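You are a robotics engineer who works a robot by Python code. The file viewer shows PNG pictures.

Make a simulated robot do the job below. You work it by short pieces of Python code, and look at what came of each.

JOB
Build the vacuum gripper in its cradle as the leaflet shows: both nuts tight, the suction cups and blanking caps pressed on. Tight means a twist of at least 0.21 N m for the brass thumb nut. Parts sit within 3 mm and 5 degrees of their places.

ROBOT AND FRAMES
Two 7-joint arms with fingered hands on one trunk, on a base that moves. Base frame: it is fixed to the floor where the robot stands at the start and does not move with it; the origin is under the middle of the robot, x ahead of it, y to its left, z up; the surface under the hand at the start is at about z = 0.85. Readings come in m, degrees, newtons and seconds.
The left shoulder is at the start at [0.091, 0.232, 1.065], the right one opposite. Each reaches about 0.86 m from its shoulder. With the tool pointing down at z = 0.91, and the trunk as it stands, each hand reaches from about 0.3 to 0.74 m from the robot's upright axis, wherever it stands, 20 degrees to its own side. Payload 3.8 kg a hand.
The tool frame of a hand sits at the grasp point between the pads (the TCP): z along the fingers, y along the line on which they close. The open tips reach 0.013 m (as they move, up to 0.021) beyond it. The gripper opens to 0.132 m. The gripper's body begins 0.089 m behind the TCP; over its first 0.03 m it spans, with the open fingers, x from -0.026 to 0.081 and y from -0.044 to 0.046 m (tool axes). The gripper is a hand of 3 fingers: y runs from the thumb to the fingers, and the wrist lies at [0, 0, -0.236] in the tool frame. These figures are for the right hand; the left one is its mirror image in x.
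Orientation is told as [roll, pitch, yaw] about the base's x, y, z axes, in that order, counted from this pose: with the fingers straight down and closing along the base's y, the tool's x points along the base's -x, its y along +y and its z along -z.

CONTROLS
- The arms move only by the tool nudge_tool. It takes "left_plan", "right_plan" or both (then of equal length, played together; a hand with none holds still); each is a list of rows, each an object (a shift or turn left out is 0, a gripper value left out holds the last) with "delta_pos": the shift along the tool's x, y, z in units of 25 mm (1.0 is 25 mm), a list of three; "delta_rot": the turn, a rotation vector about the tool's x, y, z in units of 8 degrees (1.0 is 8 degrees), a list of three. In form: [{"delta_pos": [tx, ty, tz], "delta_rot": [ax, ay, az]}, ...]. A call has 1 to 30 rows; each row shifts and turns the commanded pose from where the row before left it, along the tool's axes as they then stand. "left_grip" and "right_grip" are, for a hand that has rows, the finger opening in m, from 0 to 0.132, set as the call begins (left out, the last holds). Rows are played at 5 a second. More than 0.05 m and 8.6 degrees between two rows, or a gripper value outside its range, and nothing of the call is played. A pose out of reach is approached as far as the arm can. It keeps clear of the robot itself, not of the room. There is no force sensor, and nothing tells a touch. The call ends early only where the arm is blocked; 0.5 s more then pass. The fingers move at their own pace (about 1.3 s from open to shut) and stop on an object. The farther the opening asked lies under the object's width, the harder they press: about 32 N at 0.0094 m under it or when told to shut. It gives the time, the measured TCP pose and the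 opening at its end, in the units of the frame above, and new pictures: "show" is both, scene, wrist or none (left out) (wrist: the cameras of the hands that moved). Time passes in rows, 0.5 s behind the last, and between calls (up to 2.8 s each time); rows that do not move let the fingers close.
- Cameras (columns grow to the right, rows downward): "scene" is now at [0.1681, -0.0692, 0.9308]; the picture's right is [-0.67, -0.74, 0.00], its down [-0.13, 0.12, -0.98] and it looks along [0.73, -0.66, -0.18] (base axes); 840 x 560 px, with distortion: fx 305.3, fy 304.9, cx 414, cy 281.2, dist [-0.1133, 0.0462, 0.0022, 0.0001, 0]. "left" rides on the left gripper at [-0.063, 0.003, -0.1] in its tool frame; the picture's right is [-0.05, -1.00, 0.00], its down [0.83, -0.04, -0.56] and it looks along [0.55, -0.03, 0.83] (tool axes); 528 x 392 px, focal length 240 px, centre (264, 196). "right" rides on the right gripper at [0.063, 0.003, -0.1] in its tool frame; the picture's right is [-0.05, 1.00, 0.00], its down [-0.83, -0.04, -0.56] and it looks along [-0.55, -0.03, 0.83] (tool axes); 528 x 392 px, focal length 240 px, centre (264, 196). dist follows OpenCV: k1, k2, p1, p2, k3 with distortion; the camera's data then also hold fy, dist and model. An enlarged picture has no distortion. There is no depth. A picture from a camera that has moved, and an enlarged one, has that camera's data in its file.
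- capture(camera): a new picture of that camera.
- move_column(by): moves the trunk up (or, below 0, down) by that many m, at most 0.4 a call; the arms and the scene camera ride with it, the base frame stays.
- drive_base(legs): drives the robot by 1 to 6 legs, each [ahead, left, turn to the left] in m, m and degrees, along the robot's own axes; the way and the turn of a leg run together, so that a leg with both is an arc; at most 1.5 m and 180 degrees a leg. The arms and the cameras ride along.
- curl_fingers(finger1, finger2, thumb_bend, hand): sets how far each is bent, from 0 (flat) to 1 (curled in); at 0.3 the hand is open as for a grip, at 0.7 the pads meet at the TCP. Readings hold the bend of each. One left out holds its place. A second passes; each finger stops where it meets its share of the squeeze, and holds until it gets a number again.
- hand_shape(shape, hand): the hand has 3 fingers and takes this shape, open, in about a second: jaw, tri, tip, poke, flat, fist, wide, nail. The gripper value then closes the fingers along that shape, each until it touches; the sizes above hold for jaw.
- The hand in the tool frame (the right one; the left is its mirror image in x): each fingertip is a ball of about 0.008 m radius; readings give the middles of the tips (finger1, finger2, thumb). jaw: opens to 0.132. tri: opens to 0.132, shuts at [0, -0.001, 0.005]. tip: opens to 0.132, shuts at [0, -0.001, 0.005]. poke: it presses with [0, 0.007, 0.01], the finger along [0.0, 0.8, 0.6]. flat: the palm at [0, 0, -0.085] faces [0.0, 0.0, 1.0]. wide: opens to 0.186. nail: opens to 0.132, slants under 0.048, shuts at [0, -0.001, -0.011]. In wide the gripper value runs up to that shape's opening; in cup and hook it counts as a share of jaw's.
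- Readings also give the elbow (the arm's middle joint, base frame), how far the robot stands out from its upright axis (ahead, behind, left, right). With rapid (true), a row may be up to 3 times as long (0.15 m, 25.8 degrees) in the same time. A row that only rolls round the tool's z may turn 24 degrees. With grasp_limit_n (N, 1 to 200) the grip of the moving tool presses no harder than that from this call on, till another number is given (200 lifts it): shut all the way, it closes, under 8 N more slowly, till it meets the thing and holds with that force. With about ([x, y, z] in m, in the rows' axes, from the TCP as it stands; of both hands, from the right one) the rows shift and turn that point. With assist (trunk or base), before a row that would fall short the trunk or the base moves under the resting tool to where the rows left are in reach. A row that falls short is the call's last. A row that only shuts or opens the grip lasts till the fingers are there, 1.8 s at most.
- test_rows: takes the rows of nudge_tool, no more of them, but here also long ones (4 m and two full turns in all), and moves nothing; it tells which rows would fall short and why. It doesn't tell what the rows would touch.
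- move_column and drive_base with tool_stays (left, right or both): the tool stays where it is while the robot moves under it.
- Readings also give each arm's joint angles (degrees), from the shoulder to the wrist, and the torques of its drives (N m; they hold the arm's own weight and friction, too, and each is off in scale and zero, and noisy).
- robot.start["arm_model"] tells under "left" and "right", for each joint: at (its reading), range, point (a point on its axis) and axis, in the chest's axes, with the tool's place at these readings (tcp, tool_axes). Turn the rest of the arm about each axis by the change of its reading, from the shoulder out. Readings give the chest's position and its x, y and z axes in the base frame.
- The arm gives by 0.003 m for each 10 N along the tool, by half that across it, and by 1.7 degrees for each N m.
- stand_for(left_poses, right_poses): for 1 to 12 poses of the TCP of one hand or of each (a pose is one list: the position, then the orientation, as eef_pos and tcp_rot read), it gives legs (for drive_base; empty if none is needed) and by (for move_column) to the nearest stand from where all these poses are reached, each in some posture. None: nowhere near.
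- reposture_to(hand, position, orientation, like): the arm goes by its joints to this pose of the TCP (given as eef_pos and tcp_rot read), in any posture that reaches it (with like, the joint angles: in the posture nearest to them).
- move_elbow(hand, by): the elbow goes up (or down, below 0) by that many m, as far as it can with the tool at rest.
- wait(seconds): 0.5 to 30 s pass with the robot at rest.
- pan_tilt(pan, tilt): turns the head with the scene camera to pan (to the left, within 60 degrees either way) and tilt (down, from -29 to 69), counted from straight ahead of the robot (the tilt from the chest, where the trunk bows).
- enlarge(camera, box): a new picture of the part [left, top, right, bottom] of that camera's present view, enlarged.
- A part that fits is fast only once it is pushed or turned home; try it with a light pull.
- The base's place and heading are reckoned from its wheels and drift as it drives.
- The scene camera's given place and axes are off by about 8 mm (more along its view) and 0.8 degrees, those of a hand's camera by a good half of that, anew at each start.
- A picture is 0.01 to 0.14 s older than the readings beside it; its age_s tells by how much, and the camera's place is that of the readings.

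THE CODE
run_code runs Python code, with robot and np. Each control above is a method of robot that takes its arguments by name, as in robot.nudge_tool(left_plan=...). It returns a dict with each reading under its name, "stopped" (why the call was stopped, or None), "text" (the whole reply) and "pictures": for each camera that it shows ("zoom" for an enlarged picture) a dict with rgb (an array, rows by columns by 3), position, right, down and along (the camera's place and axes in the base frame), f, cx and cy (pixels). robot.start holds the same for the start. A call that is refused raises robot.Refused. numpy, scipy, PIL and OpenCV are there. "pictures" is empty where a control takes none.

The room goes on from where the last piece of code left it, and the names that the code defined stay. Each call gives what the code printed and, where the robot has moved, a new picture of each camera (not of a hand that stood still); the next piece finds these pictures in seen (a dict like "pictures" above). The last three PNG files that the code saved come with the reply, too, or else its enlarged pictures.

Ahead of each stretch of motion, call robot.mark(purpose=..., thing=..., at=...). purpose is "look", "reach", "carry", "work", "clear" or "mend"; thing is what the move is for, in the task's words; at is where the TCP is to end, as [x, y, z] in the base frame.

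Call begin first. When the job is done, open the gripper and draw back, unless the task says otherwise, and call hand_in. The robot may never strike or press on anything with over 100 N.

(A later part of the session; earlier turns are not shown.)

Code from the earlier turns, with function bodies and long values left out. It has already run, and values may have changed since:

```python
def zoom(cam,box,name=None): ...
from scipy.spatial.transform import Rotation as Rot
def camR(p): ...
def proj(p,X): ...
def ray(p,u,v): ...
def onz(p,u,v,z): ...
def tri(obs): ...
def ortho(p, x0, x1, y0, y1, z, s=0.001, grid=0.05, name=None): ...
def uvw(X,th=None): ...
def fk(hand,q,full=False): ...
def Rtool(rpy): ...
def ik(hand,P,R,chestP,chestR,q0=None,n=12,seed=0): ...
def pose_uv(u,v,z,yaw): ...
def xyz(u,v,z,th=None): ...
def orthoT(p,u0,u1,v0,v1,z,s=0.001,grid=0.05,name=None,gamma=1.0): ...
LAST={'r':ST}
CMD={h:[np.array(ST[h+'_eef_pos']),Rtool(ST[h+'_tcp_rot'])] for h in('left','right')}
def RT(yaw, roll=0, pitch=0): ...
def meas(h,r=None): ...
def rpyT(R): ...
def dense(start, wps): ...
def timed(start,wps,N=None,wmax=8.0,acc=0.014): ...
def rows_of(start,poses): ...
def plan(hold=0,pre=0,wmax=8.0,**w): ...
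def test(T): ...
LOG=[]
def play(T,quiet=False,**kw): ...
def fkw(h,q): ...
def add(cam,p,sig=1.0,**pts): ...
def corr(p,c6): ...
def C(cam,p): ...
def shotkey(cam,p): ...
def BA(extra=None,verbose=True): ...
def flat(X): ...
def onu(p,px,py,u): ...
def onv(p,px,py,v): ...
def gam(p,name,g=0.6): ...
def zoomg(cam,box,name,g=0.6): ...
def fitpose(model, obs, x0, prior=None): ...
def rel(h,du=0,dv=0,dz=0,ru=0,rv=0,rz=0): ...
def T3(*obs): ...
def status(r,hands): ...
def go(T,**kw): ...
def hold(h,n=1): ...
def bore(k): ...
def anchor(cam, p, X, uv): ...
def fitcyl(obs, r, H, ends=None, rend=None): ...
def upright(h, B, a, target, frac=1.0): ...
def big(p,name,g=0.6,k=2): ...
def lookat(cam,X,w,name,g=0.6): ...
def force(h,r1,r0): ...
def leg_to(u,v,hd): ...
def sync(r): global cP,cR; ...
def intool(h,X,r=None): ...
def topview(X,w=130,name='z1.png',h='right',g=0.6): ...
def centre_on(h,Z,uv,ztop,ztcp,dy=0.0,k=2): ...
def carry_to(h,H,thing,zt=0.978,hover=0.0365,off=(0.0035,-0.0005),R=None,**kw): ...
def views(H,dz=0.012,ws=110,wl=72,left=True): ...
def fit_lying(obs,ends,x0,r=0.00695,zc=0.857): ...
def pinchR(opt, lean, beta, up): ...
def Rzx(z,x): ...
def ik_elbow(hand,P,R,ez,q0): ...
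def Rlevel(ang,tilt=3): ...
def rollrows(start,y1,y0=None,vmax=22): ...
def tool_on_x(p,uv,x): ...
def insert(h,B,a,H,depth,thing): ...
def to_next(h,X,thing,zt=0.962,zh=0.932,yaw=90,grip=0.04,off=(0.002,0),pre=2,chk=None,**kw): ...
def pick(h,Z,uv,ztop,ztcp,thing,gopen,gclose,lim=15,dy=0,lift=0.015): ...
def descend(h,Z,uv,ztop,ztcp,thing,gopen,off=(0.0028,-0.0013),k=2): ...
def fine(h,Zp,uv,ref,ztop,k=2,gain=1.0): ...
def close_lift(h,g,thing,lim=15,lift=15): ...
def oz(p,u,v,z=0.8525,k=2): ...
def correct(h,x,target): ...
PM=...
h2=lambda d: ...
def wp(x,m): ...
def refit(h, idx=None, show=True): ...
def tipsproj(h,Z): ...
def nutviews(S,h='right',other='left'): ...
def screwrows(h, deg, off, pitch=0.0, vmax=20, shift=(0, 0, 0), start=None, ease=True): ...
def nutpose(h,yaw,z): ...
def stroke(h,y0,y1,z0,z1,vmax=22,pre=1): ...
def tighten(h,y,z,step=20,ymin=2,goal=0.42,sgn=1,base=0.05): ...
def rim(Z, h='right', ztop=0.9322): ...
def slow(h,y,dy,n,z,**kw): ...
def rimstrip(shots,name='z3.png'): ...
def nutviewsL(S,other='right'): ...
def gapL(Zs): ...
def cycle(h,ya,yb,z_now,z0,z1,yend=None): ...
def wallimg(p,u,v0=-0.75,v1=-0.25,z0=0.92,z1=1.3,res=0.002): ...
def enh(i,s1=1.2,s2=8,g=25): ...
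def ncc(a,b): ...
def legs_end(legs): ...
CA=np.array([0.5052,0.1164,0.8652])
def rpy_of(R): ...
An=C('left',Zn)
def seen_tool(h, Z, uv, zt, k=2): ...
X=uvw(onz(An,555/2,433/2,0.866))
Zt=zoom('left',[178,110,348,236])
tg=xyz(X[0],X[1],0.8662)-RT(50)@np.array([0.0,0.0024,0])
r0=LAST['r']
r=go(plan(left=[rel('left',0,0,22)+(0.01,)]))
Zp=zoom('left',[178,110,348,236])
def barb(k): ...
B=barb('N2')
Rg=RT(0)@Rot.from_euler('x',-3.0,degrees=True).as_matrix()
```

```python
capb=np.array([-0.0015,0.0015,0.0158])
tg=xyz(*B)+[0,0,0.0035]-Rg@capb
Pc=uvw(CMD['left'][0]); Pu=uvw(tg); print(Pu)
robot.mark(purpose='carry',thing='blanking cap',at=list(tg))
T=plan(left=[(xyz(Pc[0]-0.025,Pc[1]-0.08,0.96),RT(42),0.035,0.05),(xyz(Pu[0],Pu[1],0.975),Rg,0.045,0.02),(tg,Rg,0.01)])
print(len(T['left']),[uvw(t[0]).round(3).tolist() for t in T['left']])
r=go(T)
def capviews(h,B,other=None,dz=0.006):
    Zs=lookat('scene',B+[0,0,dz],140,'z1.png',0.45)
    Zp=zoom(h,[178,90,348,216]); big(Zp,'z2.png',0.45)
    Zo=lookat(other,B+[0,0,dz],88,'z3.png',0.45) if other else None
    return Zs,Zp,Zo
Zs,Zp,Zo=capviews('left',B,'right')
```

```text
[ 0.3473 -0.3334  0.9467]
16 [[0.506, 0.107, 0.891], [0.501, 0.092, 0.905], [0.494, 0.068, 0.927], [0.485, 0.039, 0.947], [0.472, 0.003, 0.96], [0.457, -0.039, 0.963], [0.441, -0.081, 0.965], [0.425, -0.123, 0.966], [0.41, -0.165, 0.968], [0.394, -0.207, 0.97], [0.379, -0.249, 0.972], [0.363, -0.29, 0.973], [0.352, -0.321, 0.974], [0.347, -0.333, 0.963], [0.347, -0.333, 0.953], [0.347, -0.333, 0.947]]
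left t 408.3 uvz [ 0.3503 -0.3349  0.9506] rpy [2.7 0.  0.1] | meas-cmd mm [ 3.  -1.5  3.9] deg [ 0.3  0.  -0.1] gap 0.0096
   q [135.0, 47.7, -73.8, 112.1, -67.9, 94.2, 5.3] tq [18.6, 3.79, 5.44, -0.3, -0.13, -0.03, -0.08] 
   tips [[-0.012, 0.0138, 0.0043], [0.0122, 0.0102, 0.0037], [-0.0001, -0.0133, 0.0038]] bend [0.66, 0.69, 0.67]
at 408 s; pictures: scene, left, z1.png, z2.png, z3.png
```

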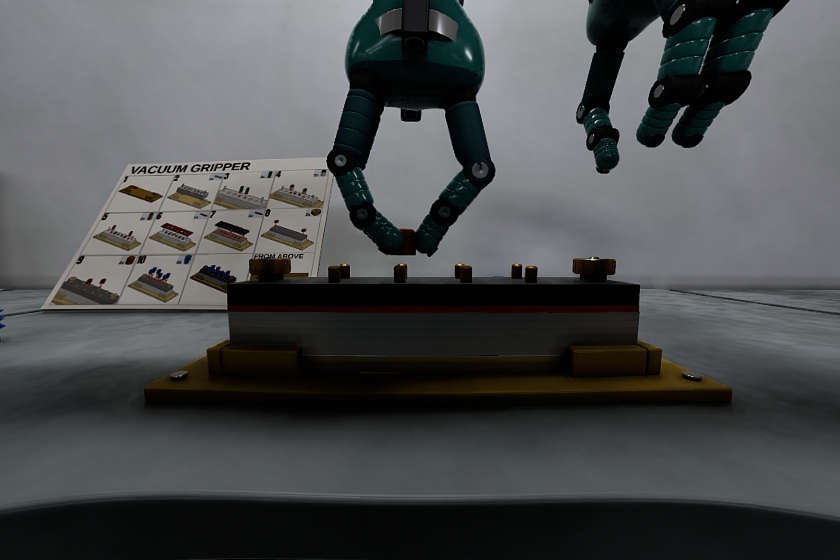

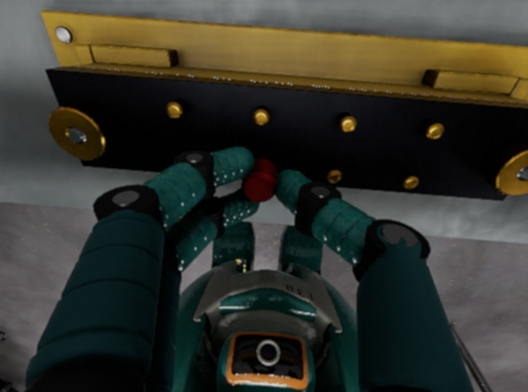

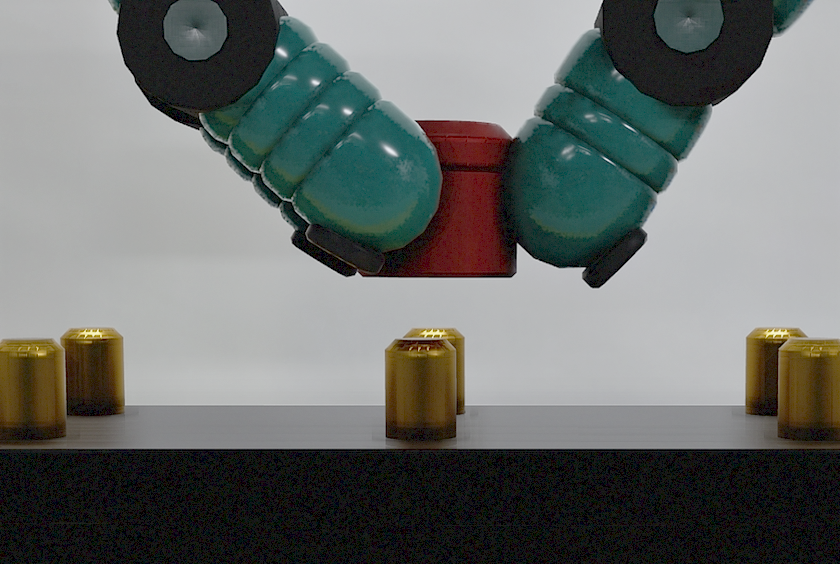

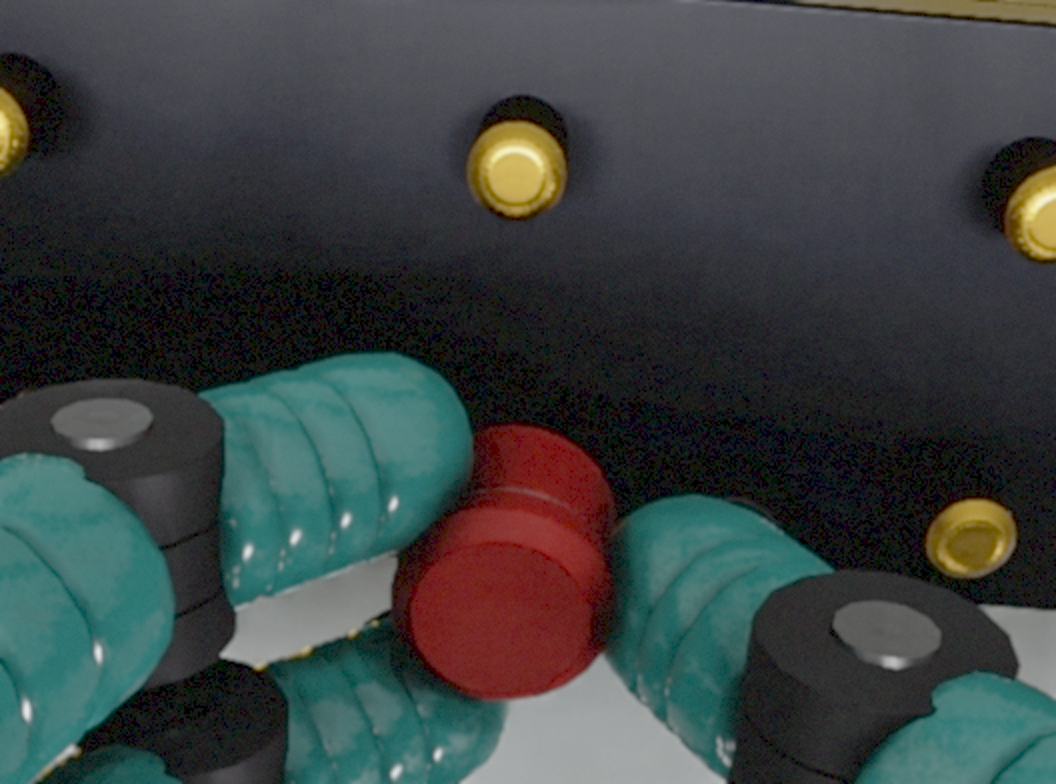

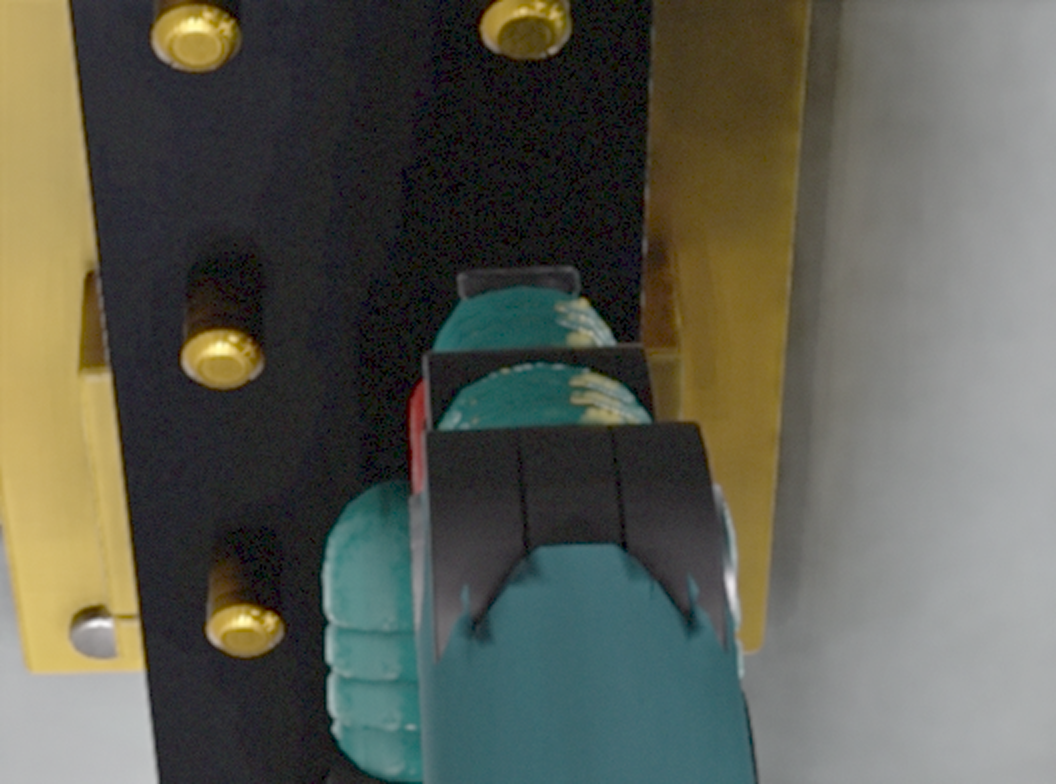

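```python
As=C('scene',Zs); Ao=C('right',Zo); Al=C('left',Zp)
bt=onu(As,421,339,0.349); cb=onu(As,437,277,0.343); ct=onu(As,437,121,0.345); print('barb',bt,'cap bottom',cb,'top',ct)
f2=uvw(onz(Al,516/2,172/2,0.9275)); n3=uvw(onz(Al,972/2,542/2,0.9275)); top=uvw(onz(Al,499/2,617/2,0.9275+(ct[2]-bt[2])))
print('own: F2',f2,'N3',n3,'cap top',top,'du',(top[0]-n3[0])*1000,(top[0]-f2[0]+0.03)*1000)
zb=0.9275+cb[2]-bt[2]; edge=uvw(onz(Al,516/2,425/2,zb)); print('cap bottom far edge',edge,(edge[0]-0.009-n3[0])*1000)
o2=uvw(onz(Ao,222/2,364/2,0.9275)); o3=uvw(onz(Ao,527/2,33/2,0.9275)); print('obs F2',o2,'N3',o3,'edge',onv(Ao,410/2,430/2,o2[1]-0.002),(onv(Ao,410/2,430/2,o2[1]-0.002)[0]-0.009-o3[0])*1000)
```

```text
barb [ 0.349  -0.331   0.9276] cap bottom [ 0.343  -0.3331  0.9346] top [ 0.345  -0.3331  0.9514]
own: F2 [ 0.3769 -0.3308  0.9275] N3 [ 0.3461 -0.3751  0.9275] cap top [ 0.3488 -0.3324  0.9513] du 2.6894897948425145 1.9235881808657707
cap bottom far edge [ 0.3576 -0.3322  0.9345] 2.4963692158620487
obs F2 [ 0.3792 -0.3289  0.9275] N3 [ 0.3486 -0.3729  0.9275] edge [ 0.3608 -0.3309  0.9377] 3.144281118038328
at 408 s; pictures: none, as the robot has not moved
```

```python
rfree=LAST['r']
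a=rel('left',-2.5,1.9,-4.5); b=rel('left',-2.5,1.9,-12)
robot.mark(purpose='work',thing='blanking cap',at=list(rel('left',-2.5,1.9,-17.5)[0]))
r=go(plan(left=[a+(0.0025,0.0006),b+(0.0018,)]))
print(force('left',r,rfree))
Zs,Zp,Zo=capviews('left',B)
```

```text
left t 410.2 uvz [ 0.3477 -0.3328  0.9376] rpy [2.7 0.  0.1] | meas-cmd mm [ 2.9 -1.2  2.9] deg [ 0.3  0.  -0.1] gap 0.0056
   q [133.8, 48.0, -74.3, 113.8, -69.2, 93.1, 6.1] tq [18.11, 3.13, 5.21, -0.06, -0.09, 0.1, -0.07] 
   tips [[-0.0124, 0.0109, 0.0045], [0.0122, 0.0096, 0.0047], [-0.0001, -0.0111, 0.0035]] bend [0.68, 0.69, 0.68]
[-0.3  0.4 -1. ]
at 410 s; pictures: scene, left, z1.png, z2.png
```

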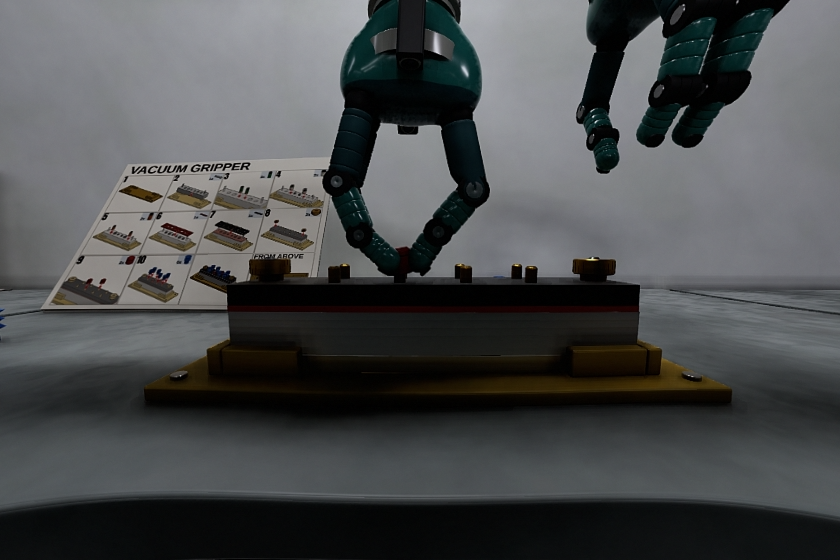

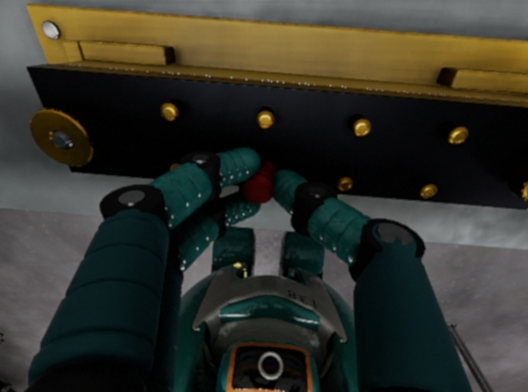

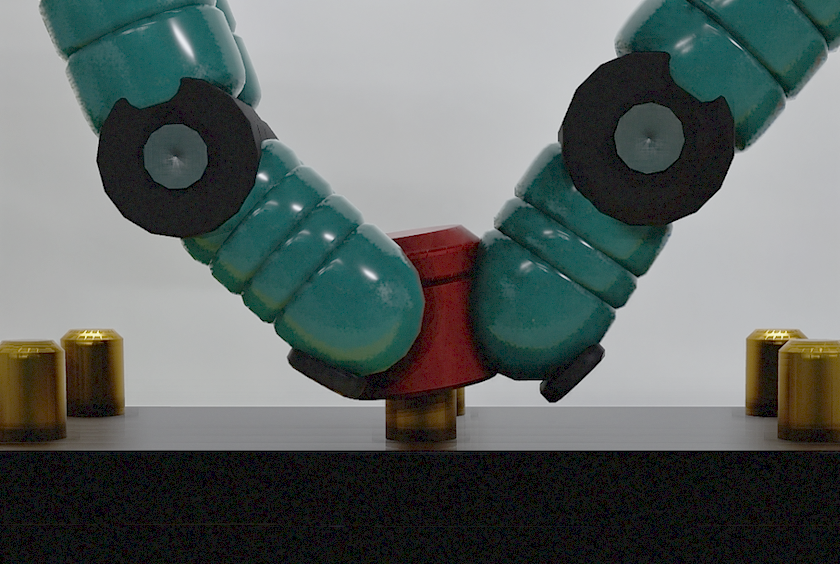

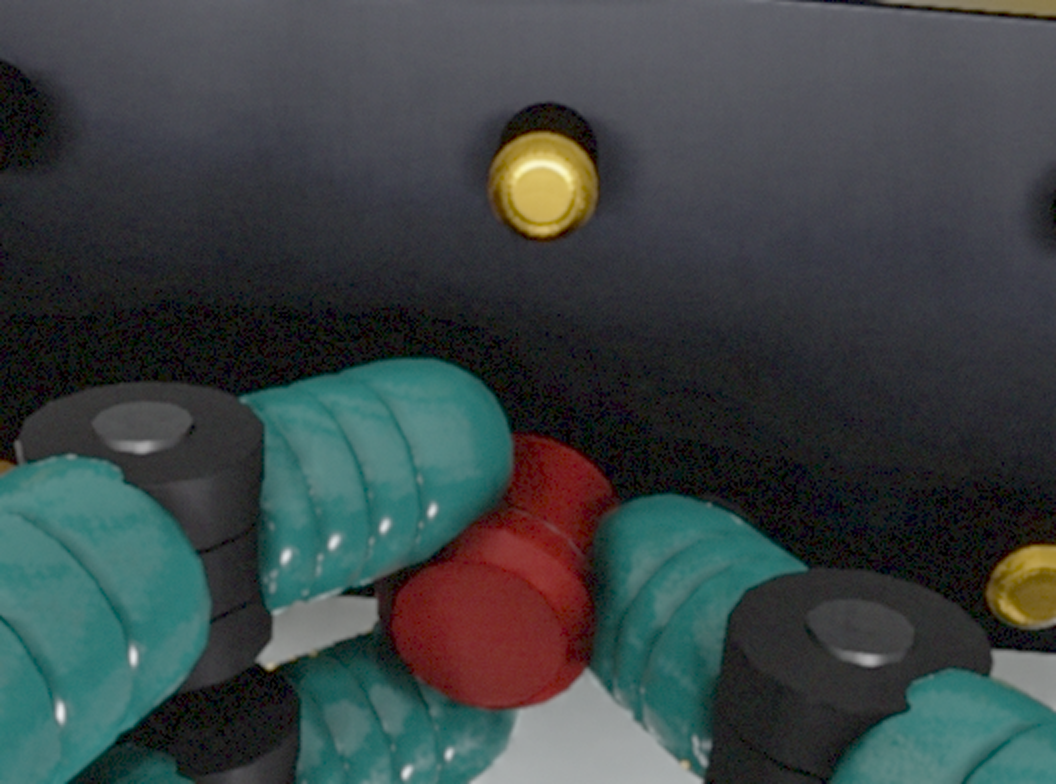

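```python
refit('left',idx=[len(LOG)-2,len(LOG)-1])
PL=uvw(CMD['left'][0]); tg=xyz(PL[0]+0.001,PL[1]+0.004,0.961)
robot.mark(purpose='work',thing='blanking cap',at=list(tg))
r=go(plan(pre=1,left=[(xyz(PL[0],PL[1],0.952),RT(0),0.008,0.004),(tg,RT(0),0.008)]),left_grip=0.022,grasp_limit_n=200,quiet=True)
r=play(hold('left'),left_grip=0.0); rfree=r
Zs,Zp,Zo=capviews('left',B,'right')
```

```text
refit left [ 2.9 -1.4  3.4] [-0.3  -0.    0.09] rms 0.36
left t 413.8 uvz [ 0.3481 -0.3281  0.9599] rpy [ 0.  -0.2  0.2] | meas-cmd mm [-0.6  0.8 -1.1] deg [-0.  -0.2 -0.2] gap 0.0001
   q [134.5, 50.6, -71.7, 113.8, -67.1, 93.5, 4.8] tq [17.83, 3.3, 5.03, -0.6, -0.19, -0.06, -0.09] 
   tips [[-0.0121, 0.0016, 0.0053], [0.0118, 0.0014, 0.0039], [-0.0005, -0.0054, 0.0027]] bend [0.72, 0.72, 0.7]
at 416 s; pictures: scene, left, z1.png, z2.png, z3.png
```

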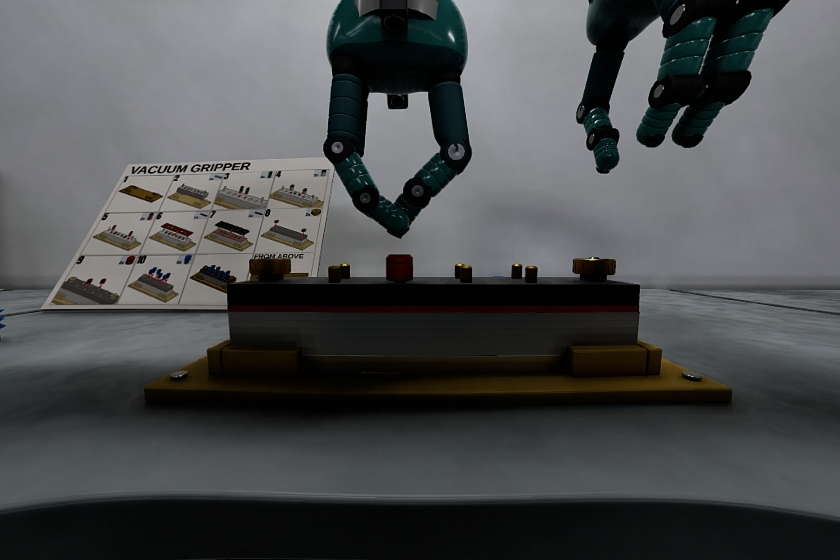

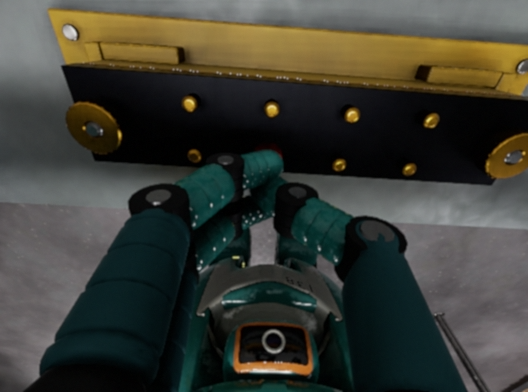

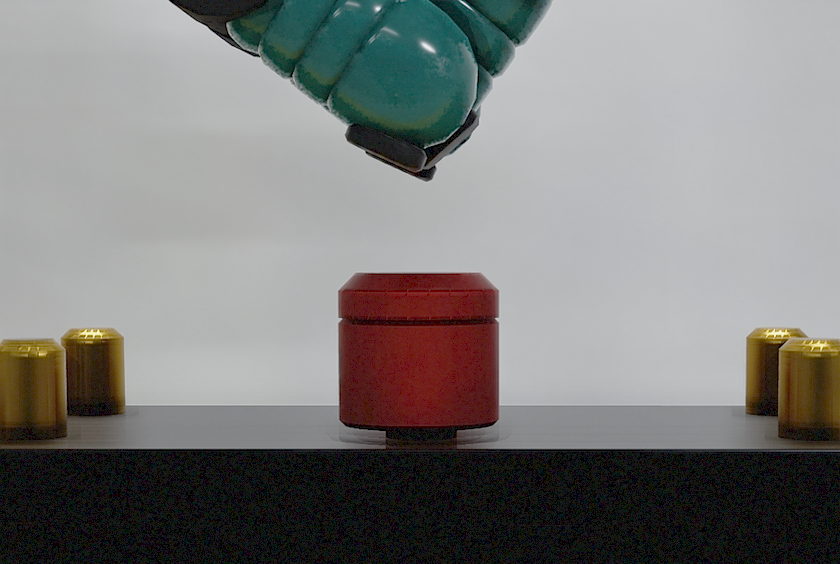

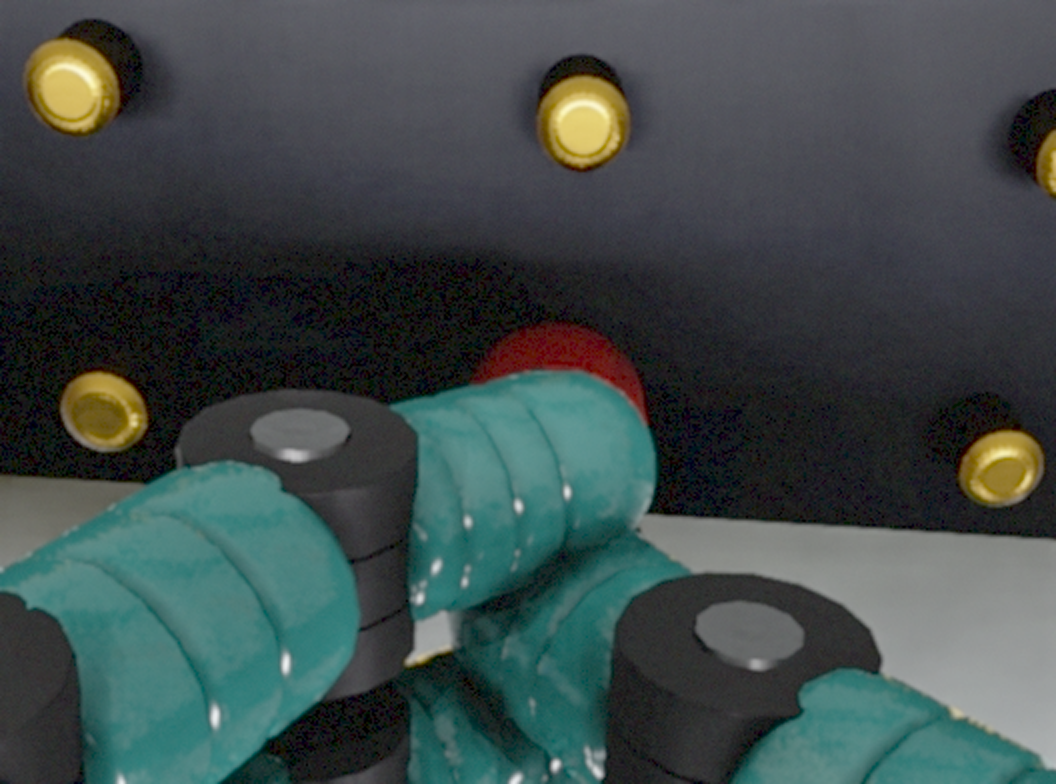

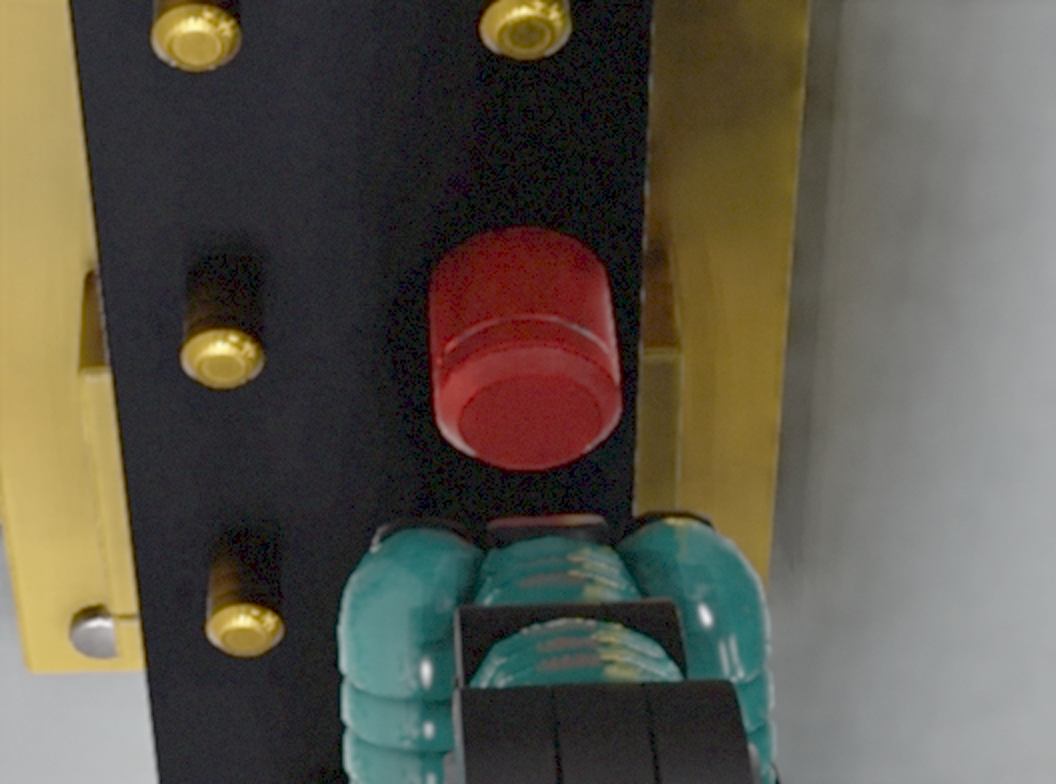

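```python
As=C('scene',Zs); print('cap top',onu(As,419,273,0.343),'bottom',onu(As,419,430,0.341),'plate',onu(As,419,449,0.3358),'nail',onu(As,430,179,0.349))
b=rel('left',0.5,0.6,-17.5)
robot.mark(purpose='work',thing='blanking cap',at=list(b[0]))
r=go(plan(left=[rel('left',0.5,0.6,-8)+(0.005,0.002),b+(0.0025,)]))
print(force('left',r,rfree))
Zs,Zp,Zo=capviews('left',B)
```

```text
cap top [ 0.343  -0.3312  0.935 ] bottom [ 0.341  -0.3312  0.9181] plate [ 0.3358 -0.3314  0.9166] nail [ 0.349  -0.3321  0.9454]
left t 418.2 uvz [ 0.3485 -0.3272  0.9426] rpy [ 0.  -0.2  0.2] | meas-cmd mm [-0.7  1.1 -0.9] deg [-0.  -0.2 -0.2] gap 0.0001
   q [132.1, 50.5, -73.2, 115.4, -69.6, 91.5, 5.2] tq [17.56, 2.63, 5.13, -0.65, -0.3, -0.02, -0.1] 
   tips [[-0.0119, -0.0061, -0.0008], [0.0119, -0.0064, -0.0009], [0.0002, 0.006, -0.0021]] bend [0.76, 0.77, 0.79]
[ 0.3 -0.1 -0.3]
at 419 s; pictures: scene, left, z1.png, z2.png
```

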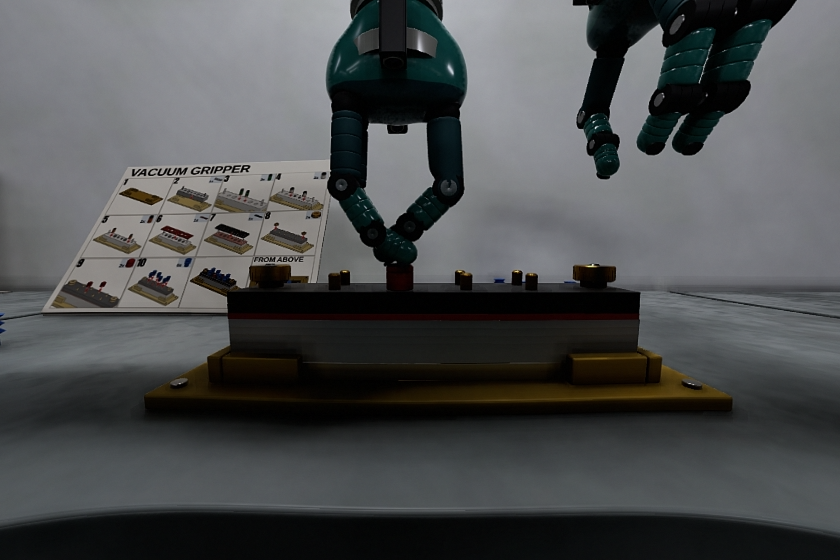

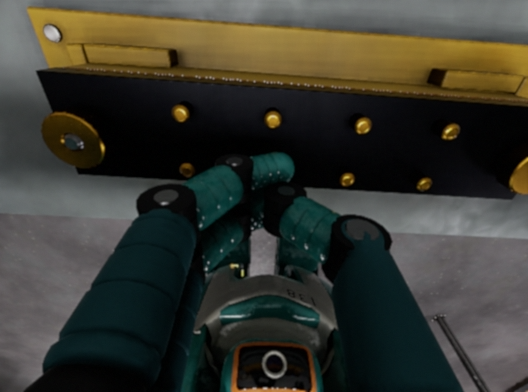

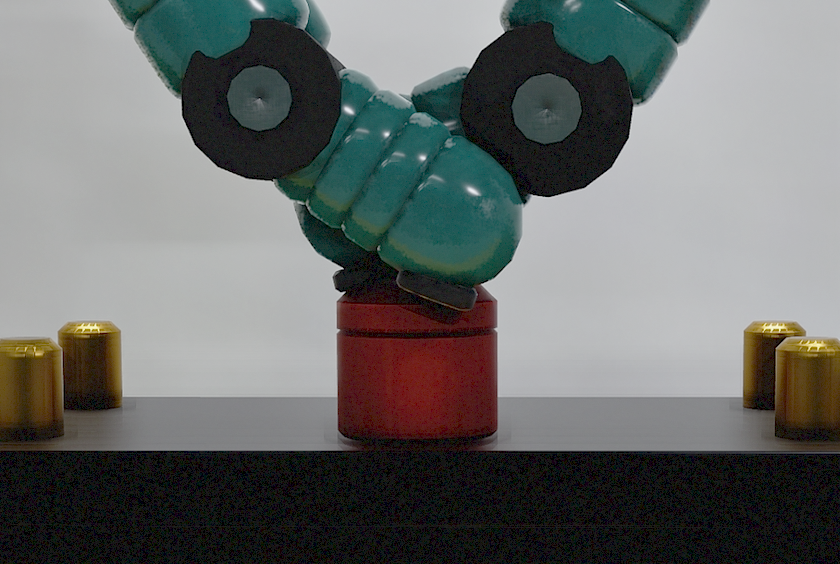

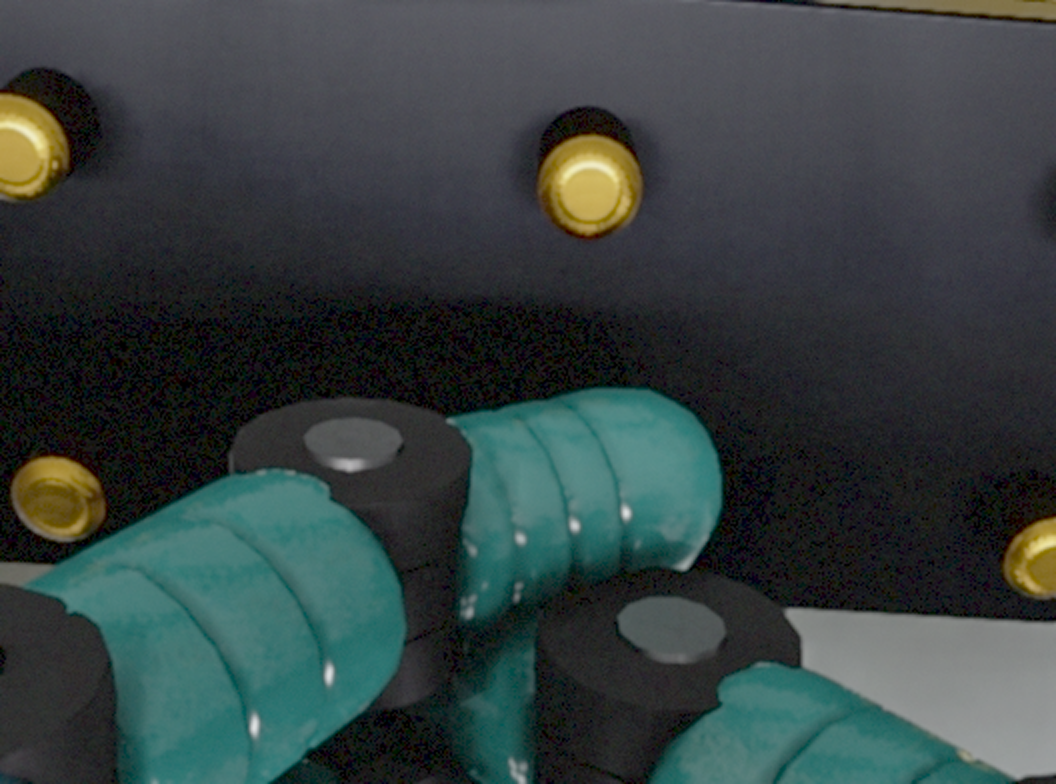

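```python
As=C('scene',Zs); print('groove',onu(As,419,335,0.340),'bottom',onu(As,419,443,0.341),'plate',onu(As,419,451,0.3358))
r1=LAST['r']
r=go(plan(left=[rel('left',0,0,-4.5)+(0.002,)]))
print(force('left',r,rfree),force('left',r,r1))
Zs,Zp,Zo=capviews('left',B)
```

```text
groove [ 0.34   -0.3317  0.9285] bottom [ 0.341  -0.3316  0.9168] plate [ 0.3358 -0.3318  0.9166]
left t 420.0 uvz [ 0.3478 -0.3312  0.9407] rpy [-0.3 -0.4  0.2] | meas-cmd mm [-1.5 -2.9  1.7] deg [ 0.3 -0.4 -0.2] gap 0.0071
   q [132.0, 50.3, -73.1, 115.6, -70.1, 91.1, 5.5] tq [13.32, 3.23, 2.46, 1.36, 0.22, 1.07, -0.09] 
   tips [[-0.0119, -0.0061, -0.0008], [0.0119, -0.0064, -0.0009], [-0.0004, -0.0176, 0.0019]] bend [0.76, 0.77, 0.63]
[-1.6  4.7 -8. ] [-1.9  4.9 -7.7]
at 420 s; pictures: scene, left, z1.png, z2.png
```

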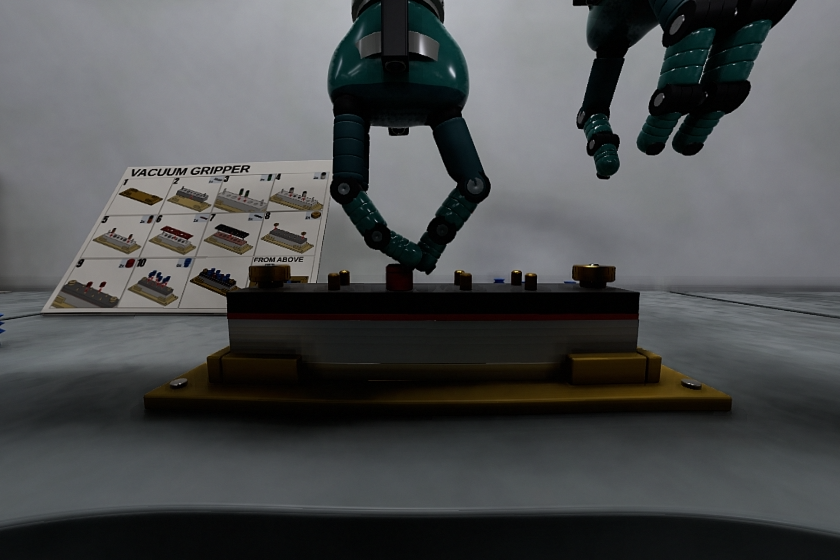

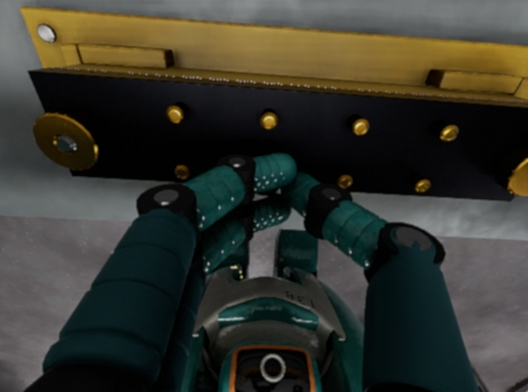

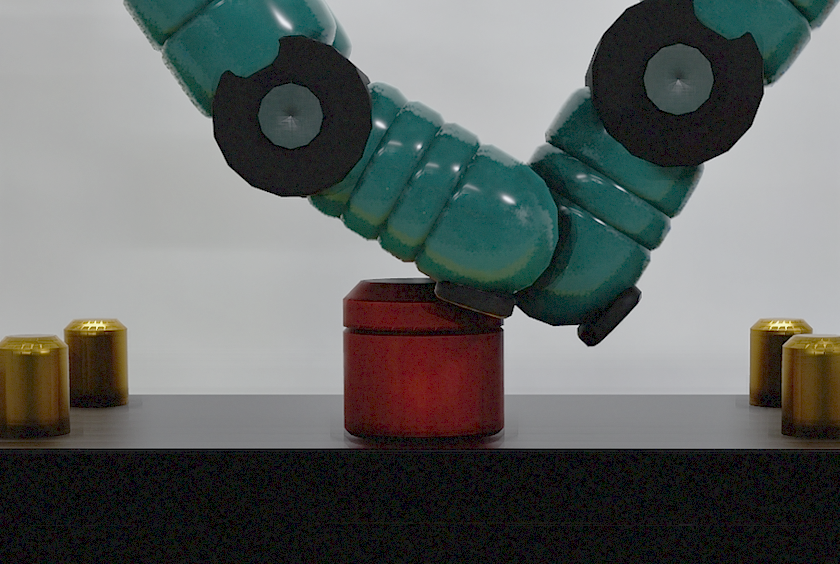

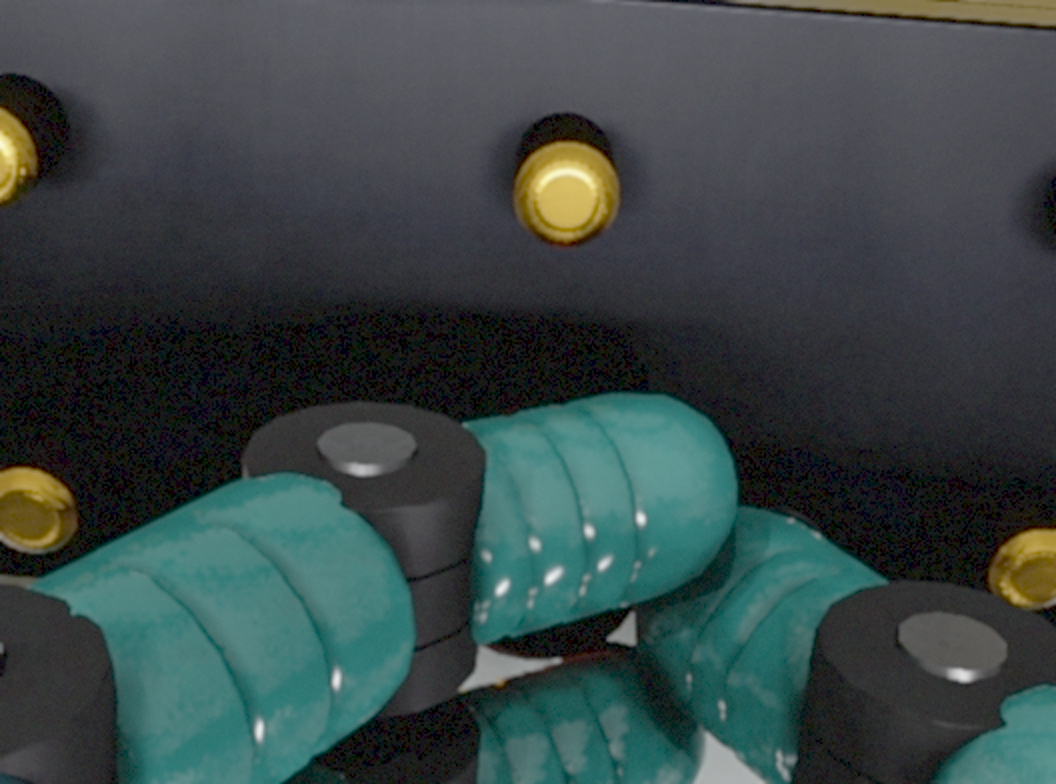

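```python
tg=xyz(B[0],B[1],0.9355)-RT(0)@np.array([-0.0005,0.0024,0])
robot.mark(purpose='work',thing='blanking cap',at=list(tg))
r=go(plan(left=[rel('left',0,0,13)+(0.008,)]),quiet=True)
r=go(plan(pre=1,left=[(tg+[0,0,0.008],RT(0),0.008,0.003),(tg,RT(0),0.005)]),left_grip=0.026); rfree=r
Zs,Zp,Zo=capviews('left',B)
```

```text
left t 423.0 uvz [ 0.348  -0.3331  0.934 ] rpy [0.1 0.  0.2] | meas-cmd mm [-0.3  0.4 -1.5] deg [-0.1  0.  -0.2] gap 0.0249
   q [131.4, 49.3, -73.5, 115.5, -70.8, 90.9, 6.1] tq [17.97, 3.24, 5.36, -0.36, -0.24, -0.12, -0.03] 
   tips [[-0.0123, 0.0213, 0.0058], [0.0117, 0.0211, 0.0043], [0.0, -0.0217, 0.004]] bend [0.62, 0.62, 0.63]
at 423 s; pictures: scene, left, z1.png, z2.png
```

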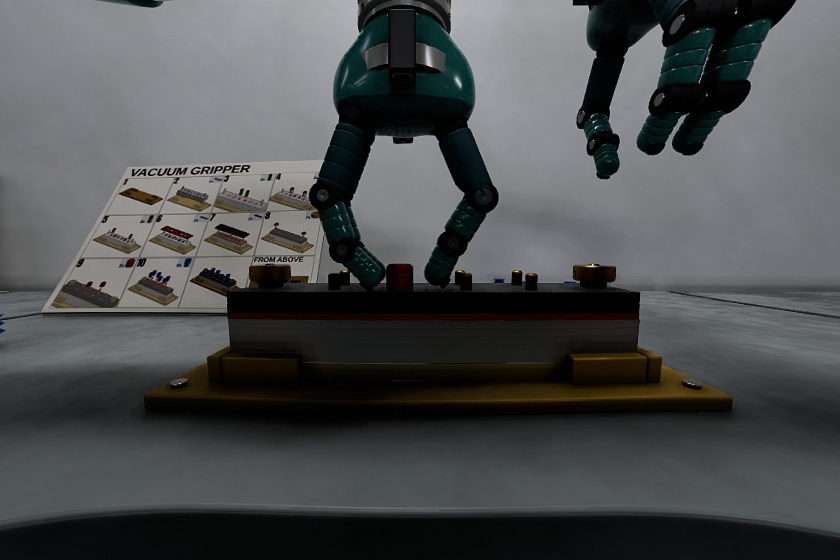

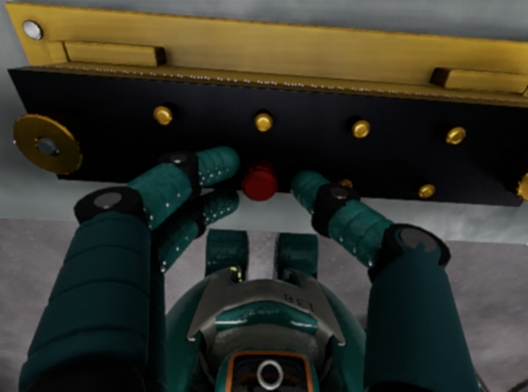

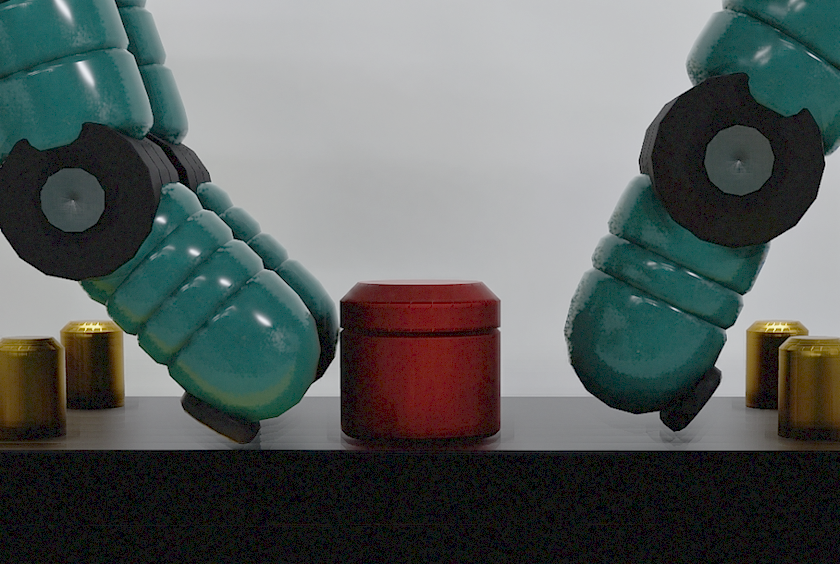

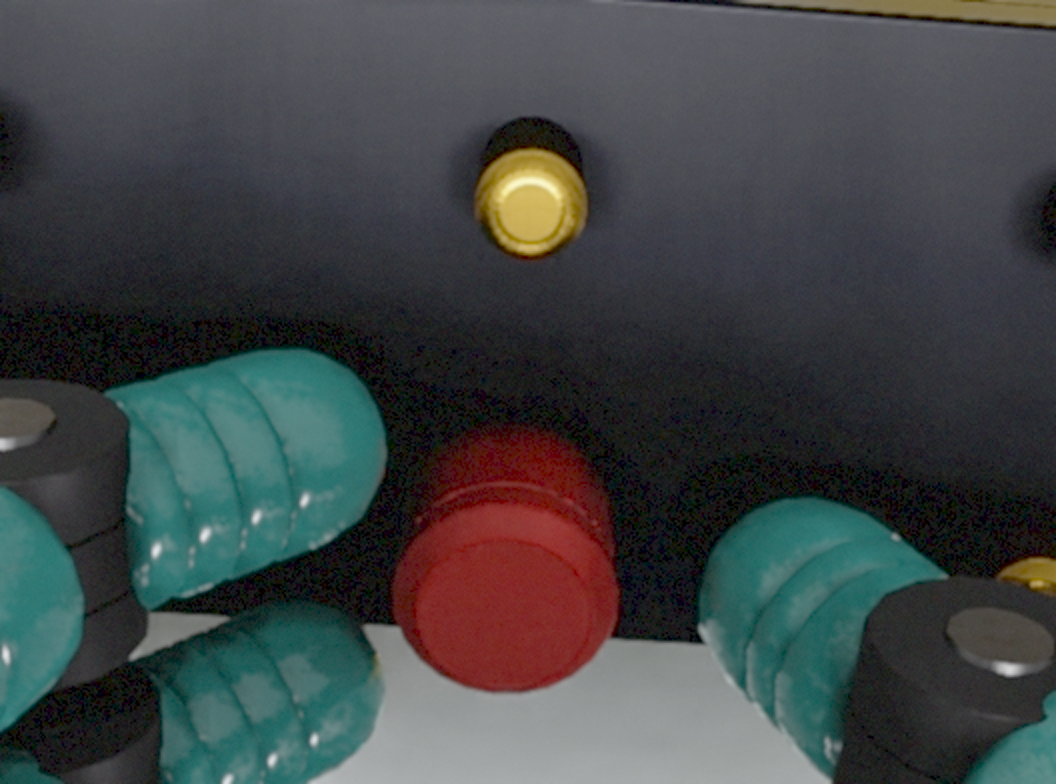

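```python
import inspect
print(LAST['r']['text'])
capviews('left',B,'right')
```

```text
t: 423.0
left_eef_pos: [0.2147, -0.4312, 0.934]
left_tcp_rot: [0.1, 0.0, -19.6]
left_finger_gap: 0.0249
left_shape: jaw
left_bend: [0.62, 0.62, 0.63]
left_fingertips: [[-0.0123, 0.0213, 0.0058], [0.0117, 0.0211, 0.0043], [0.0, -0.0217, 0.004]]
left_joint angles: [131.4, 49.3, -73.5, 115.5, -70.8, 90.9, 6.1]
left_joint torques: [17.97, 3.24, 5.36, -0.36, -0.24, -0.12, -0.03]
left_elbow: [0.3177, -0.1501, 1.1553]
right_eef_pos: [0.1737, -0.5948, 1.0209]
right_tcp_rot: [0.1, -0.1, 69.9]
right_finger_gap: 0.0475
right_shape: jaw
right_bend: [0.56, 0.56, 0.56]
right_fingertips: [[0.0122, 0.03, 0.0045], [-0.0121, 0.0308, 0.0053], [0.0003, -0.0311, 0.0043]]
right_joint angles: [149.8, 74.7, -87.9, 116.6, -56.3, 92.9, 73.3]
right_joint torques: [10.74, -0.28, 4.78, -3.09, 0.0, 0.15, 0.04]
right_elbow: [-0.0233, -0.8183, 1.223]
left joints allow a turn about the tool's z of: [180.0, -180.0]
trunk travel left (down, up): [-0.345, 0.137]
robot x, y, heading: [-0.1579, -0.3201, -19.8]
stands out: [0.475, 0.28, 0.371, 0.492]
chest position: [-0.1124, -0.3322, 1.0462]
chest axes: [[0.8215, -0.2932, -0.489], [0.3362, 0.9418, 0.0], [0.4606, -0.1644, 0.8723]]
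head pan, tilt: [0.0, 6.0]
at 423 s; pictures: z1.png, z2.png, z3.png
```

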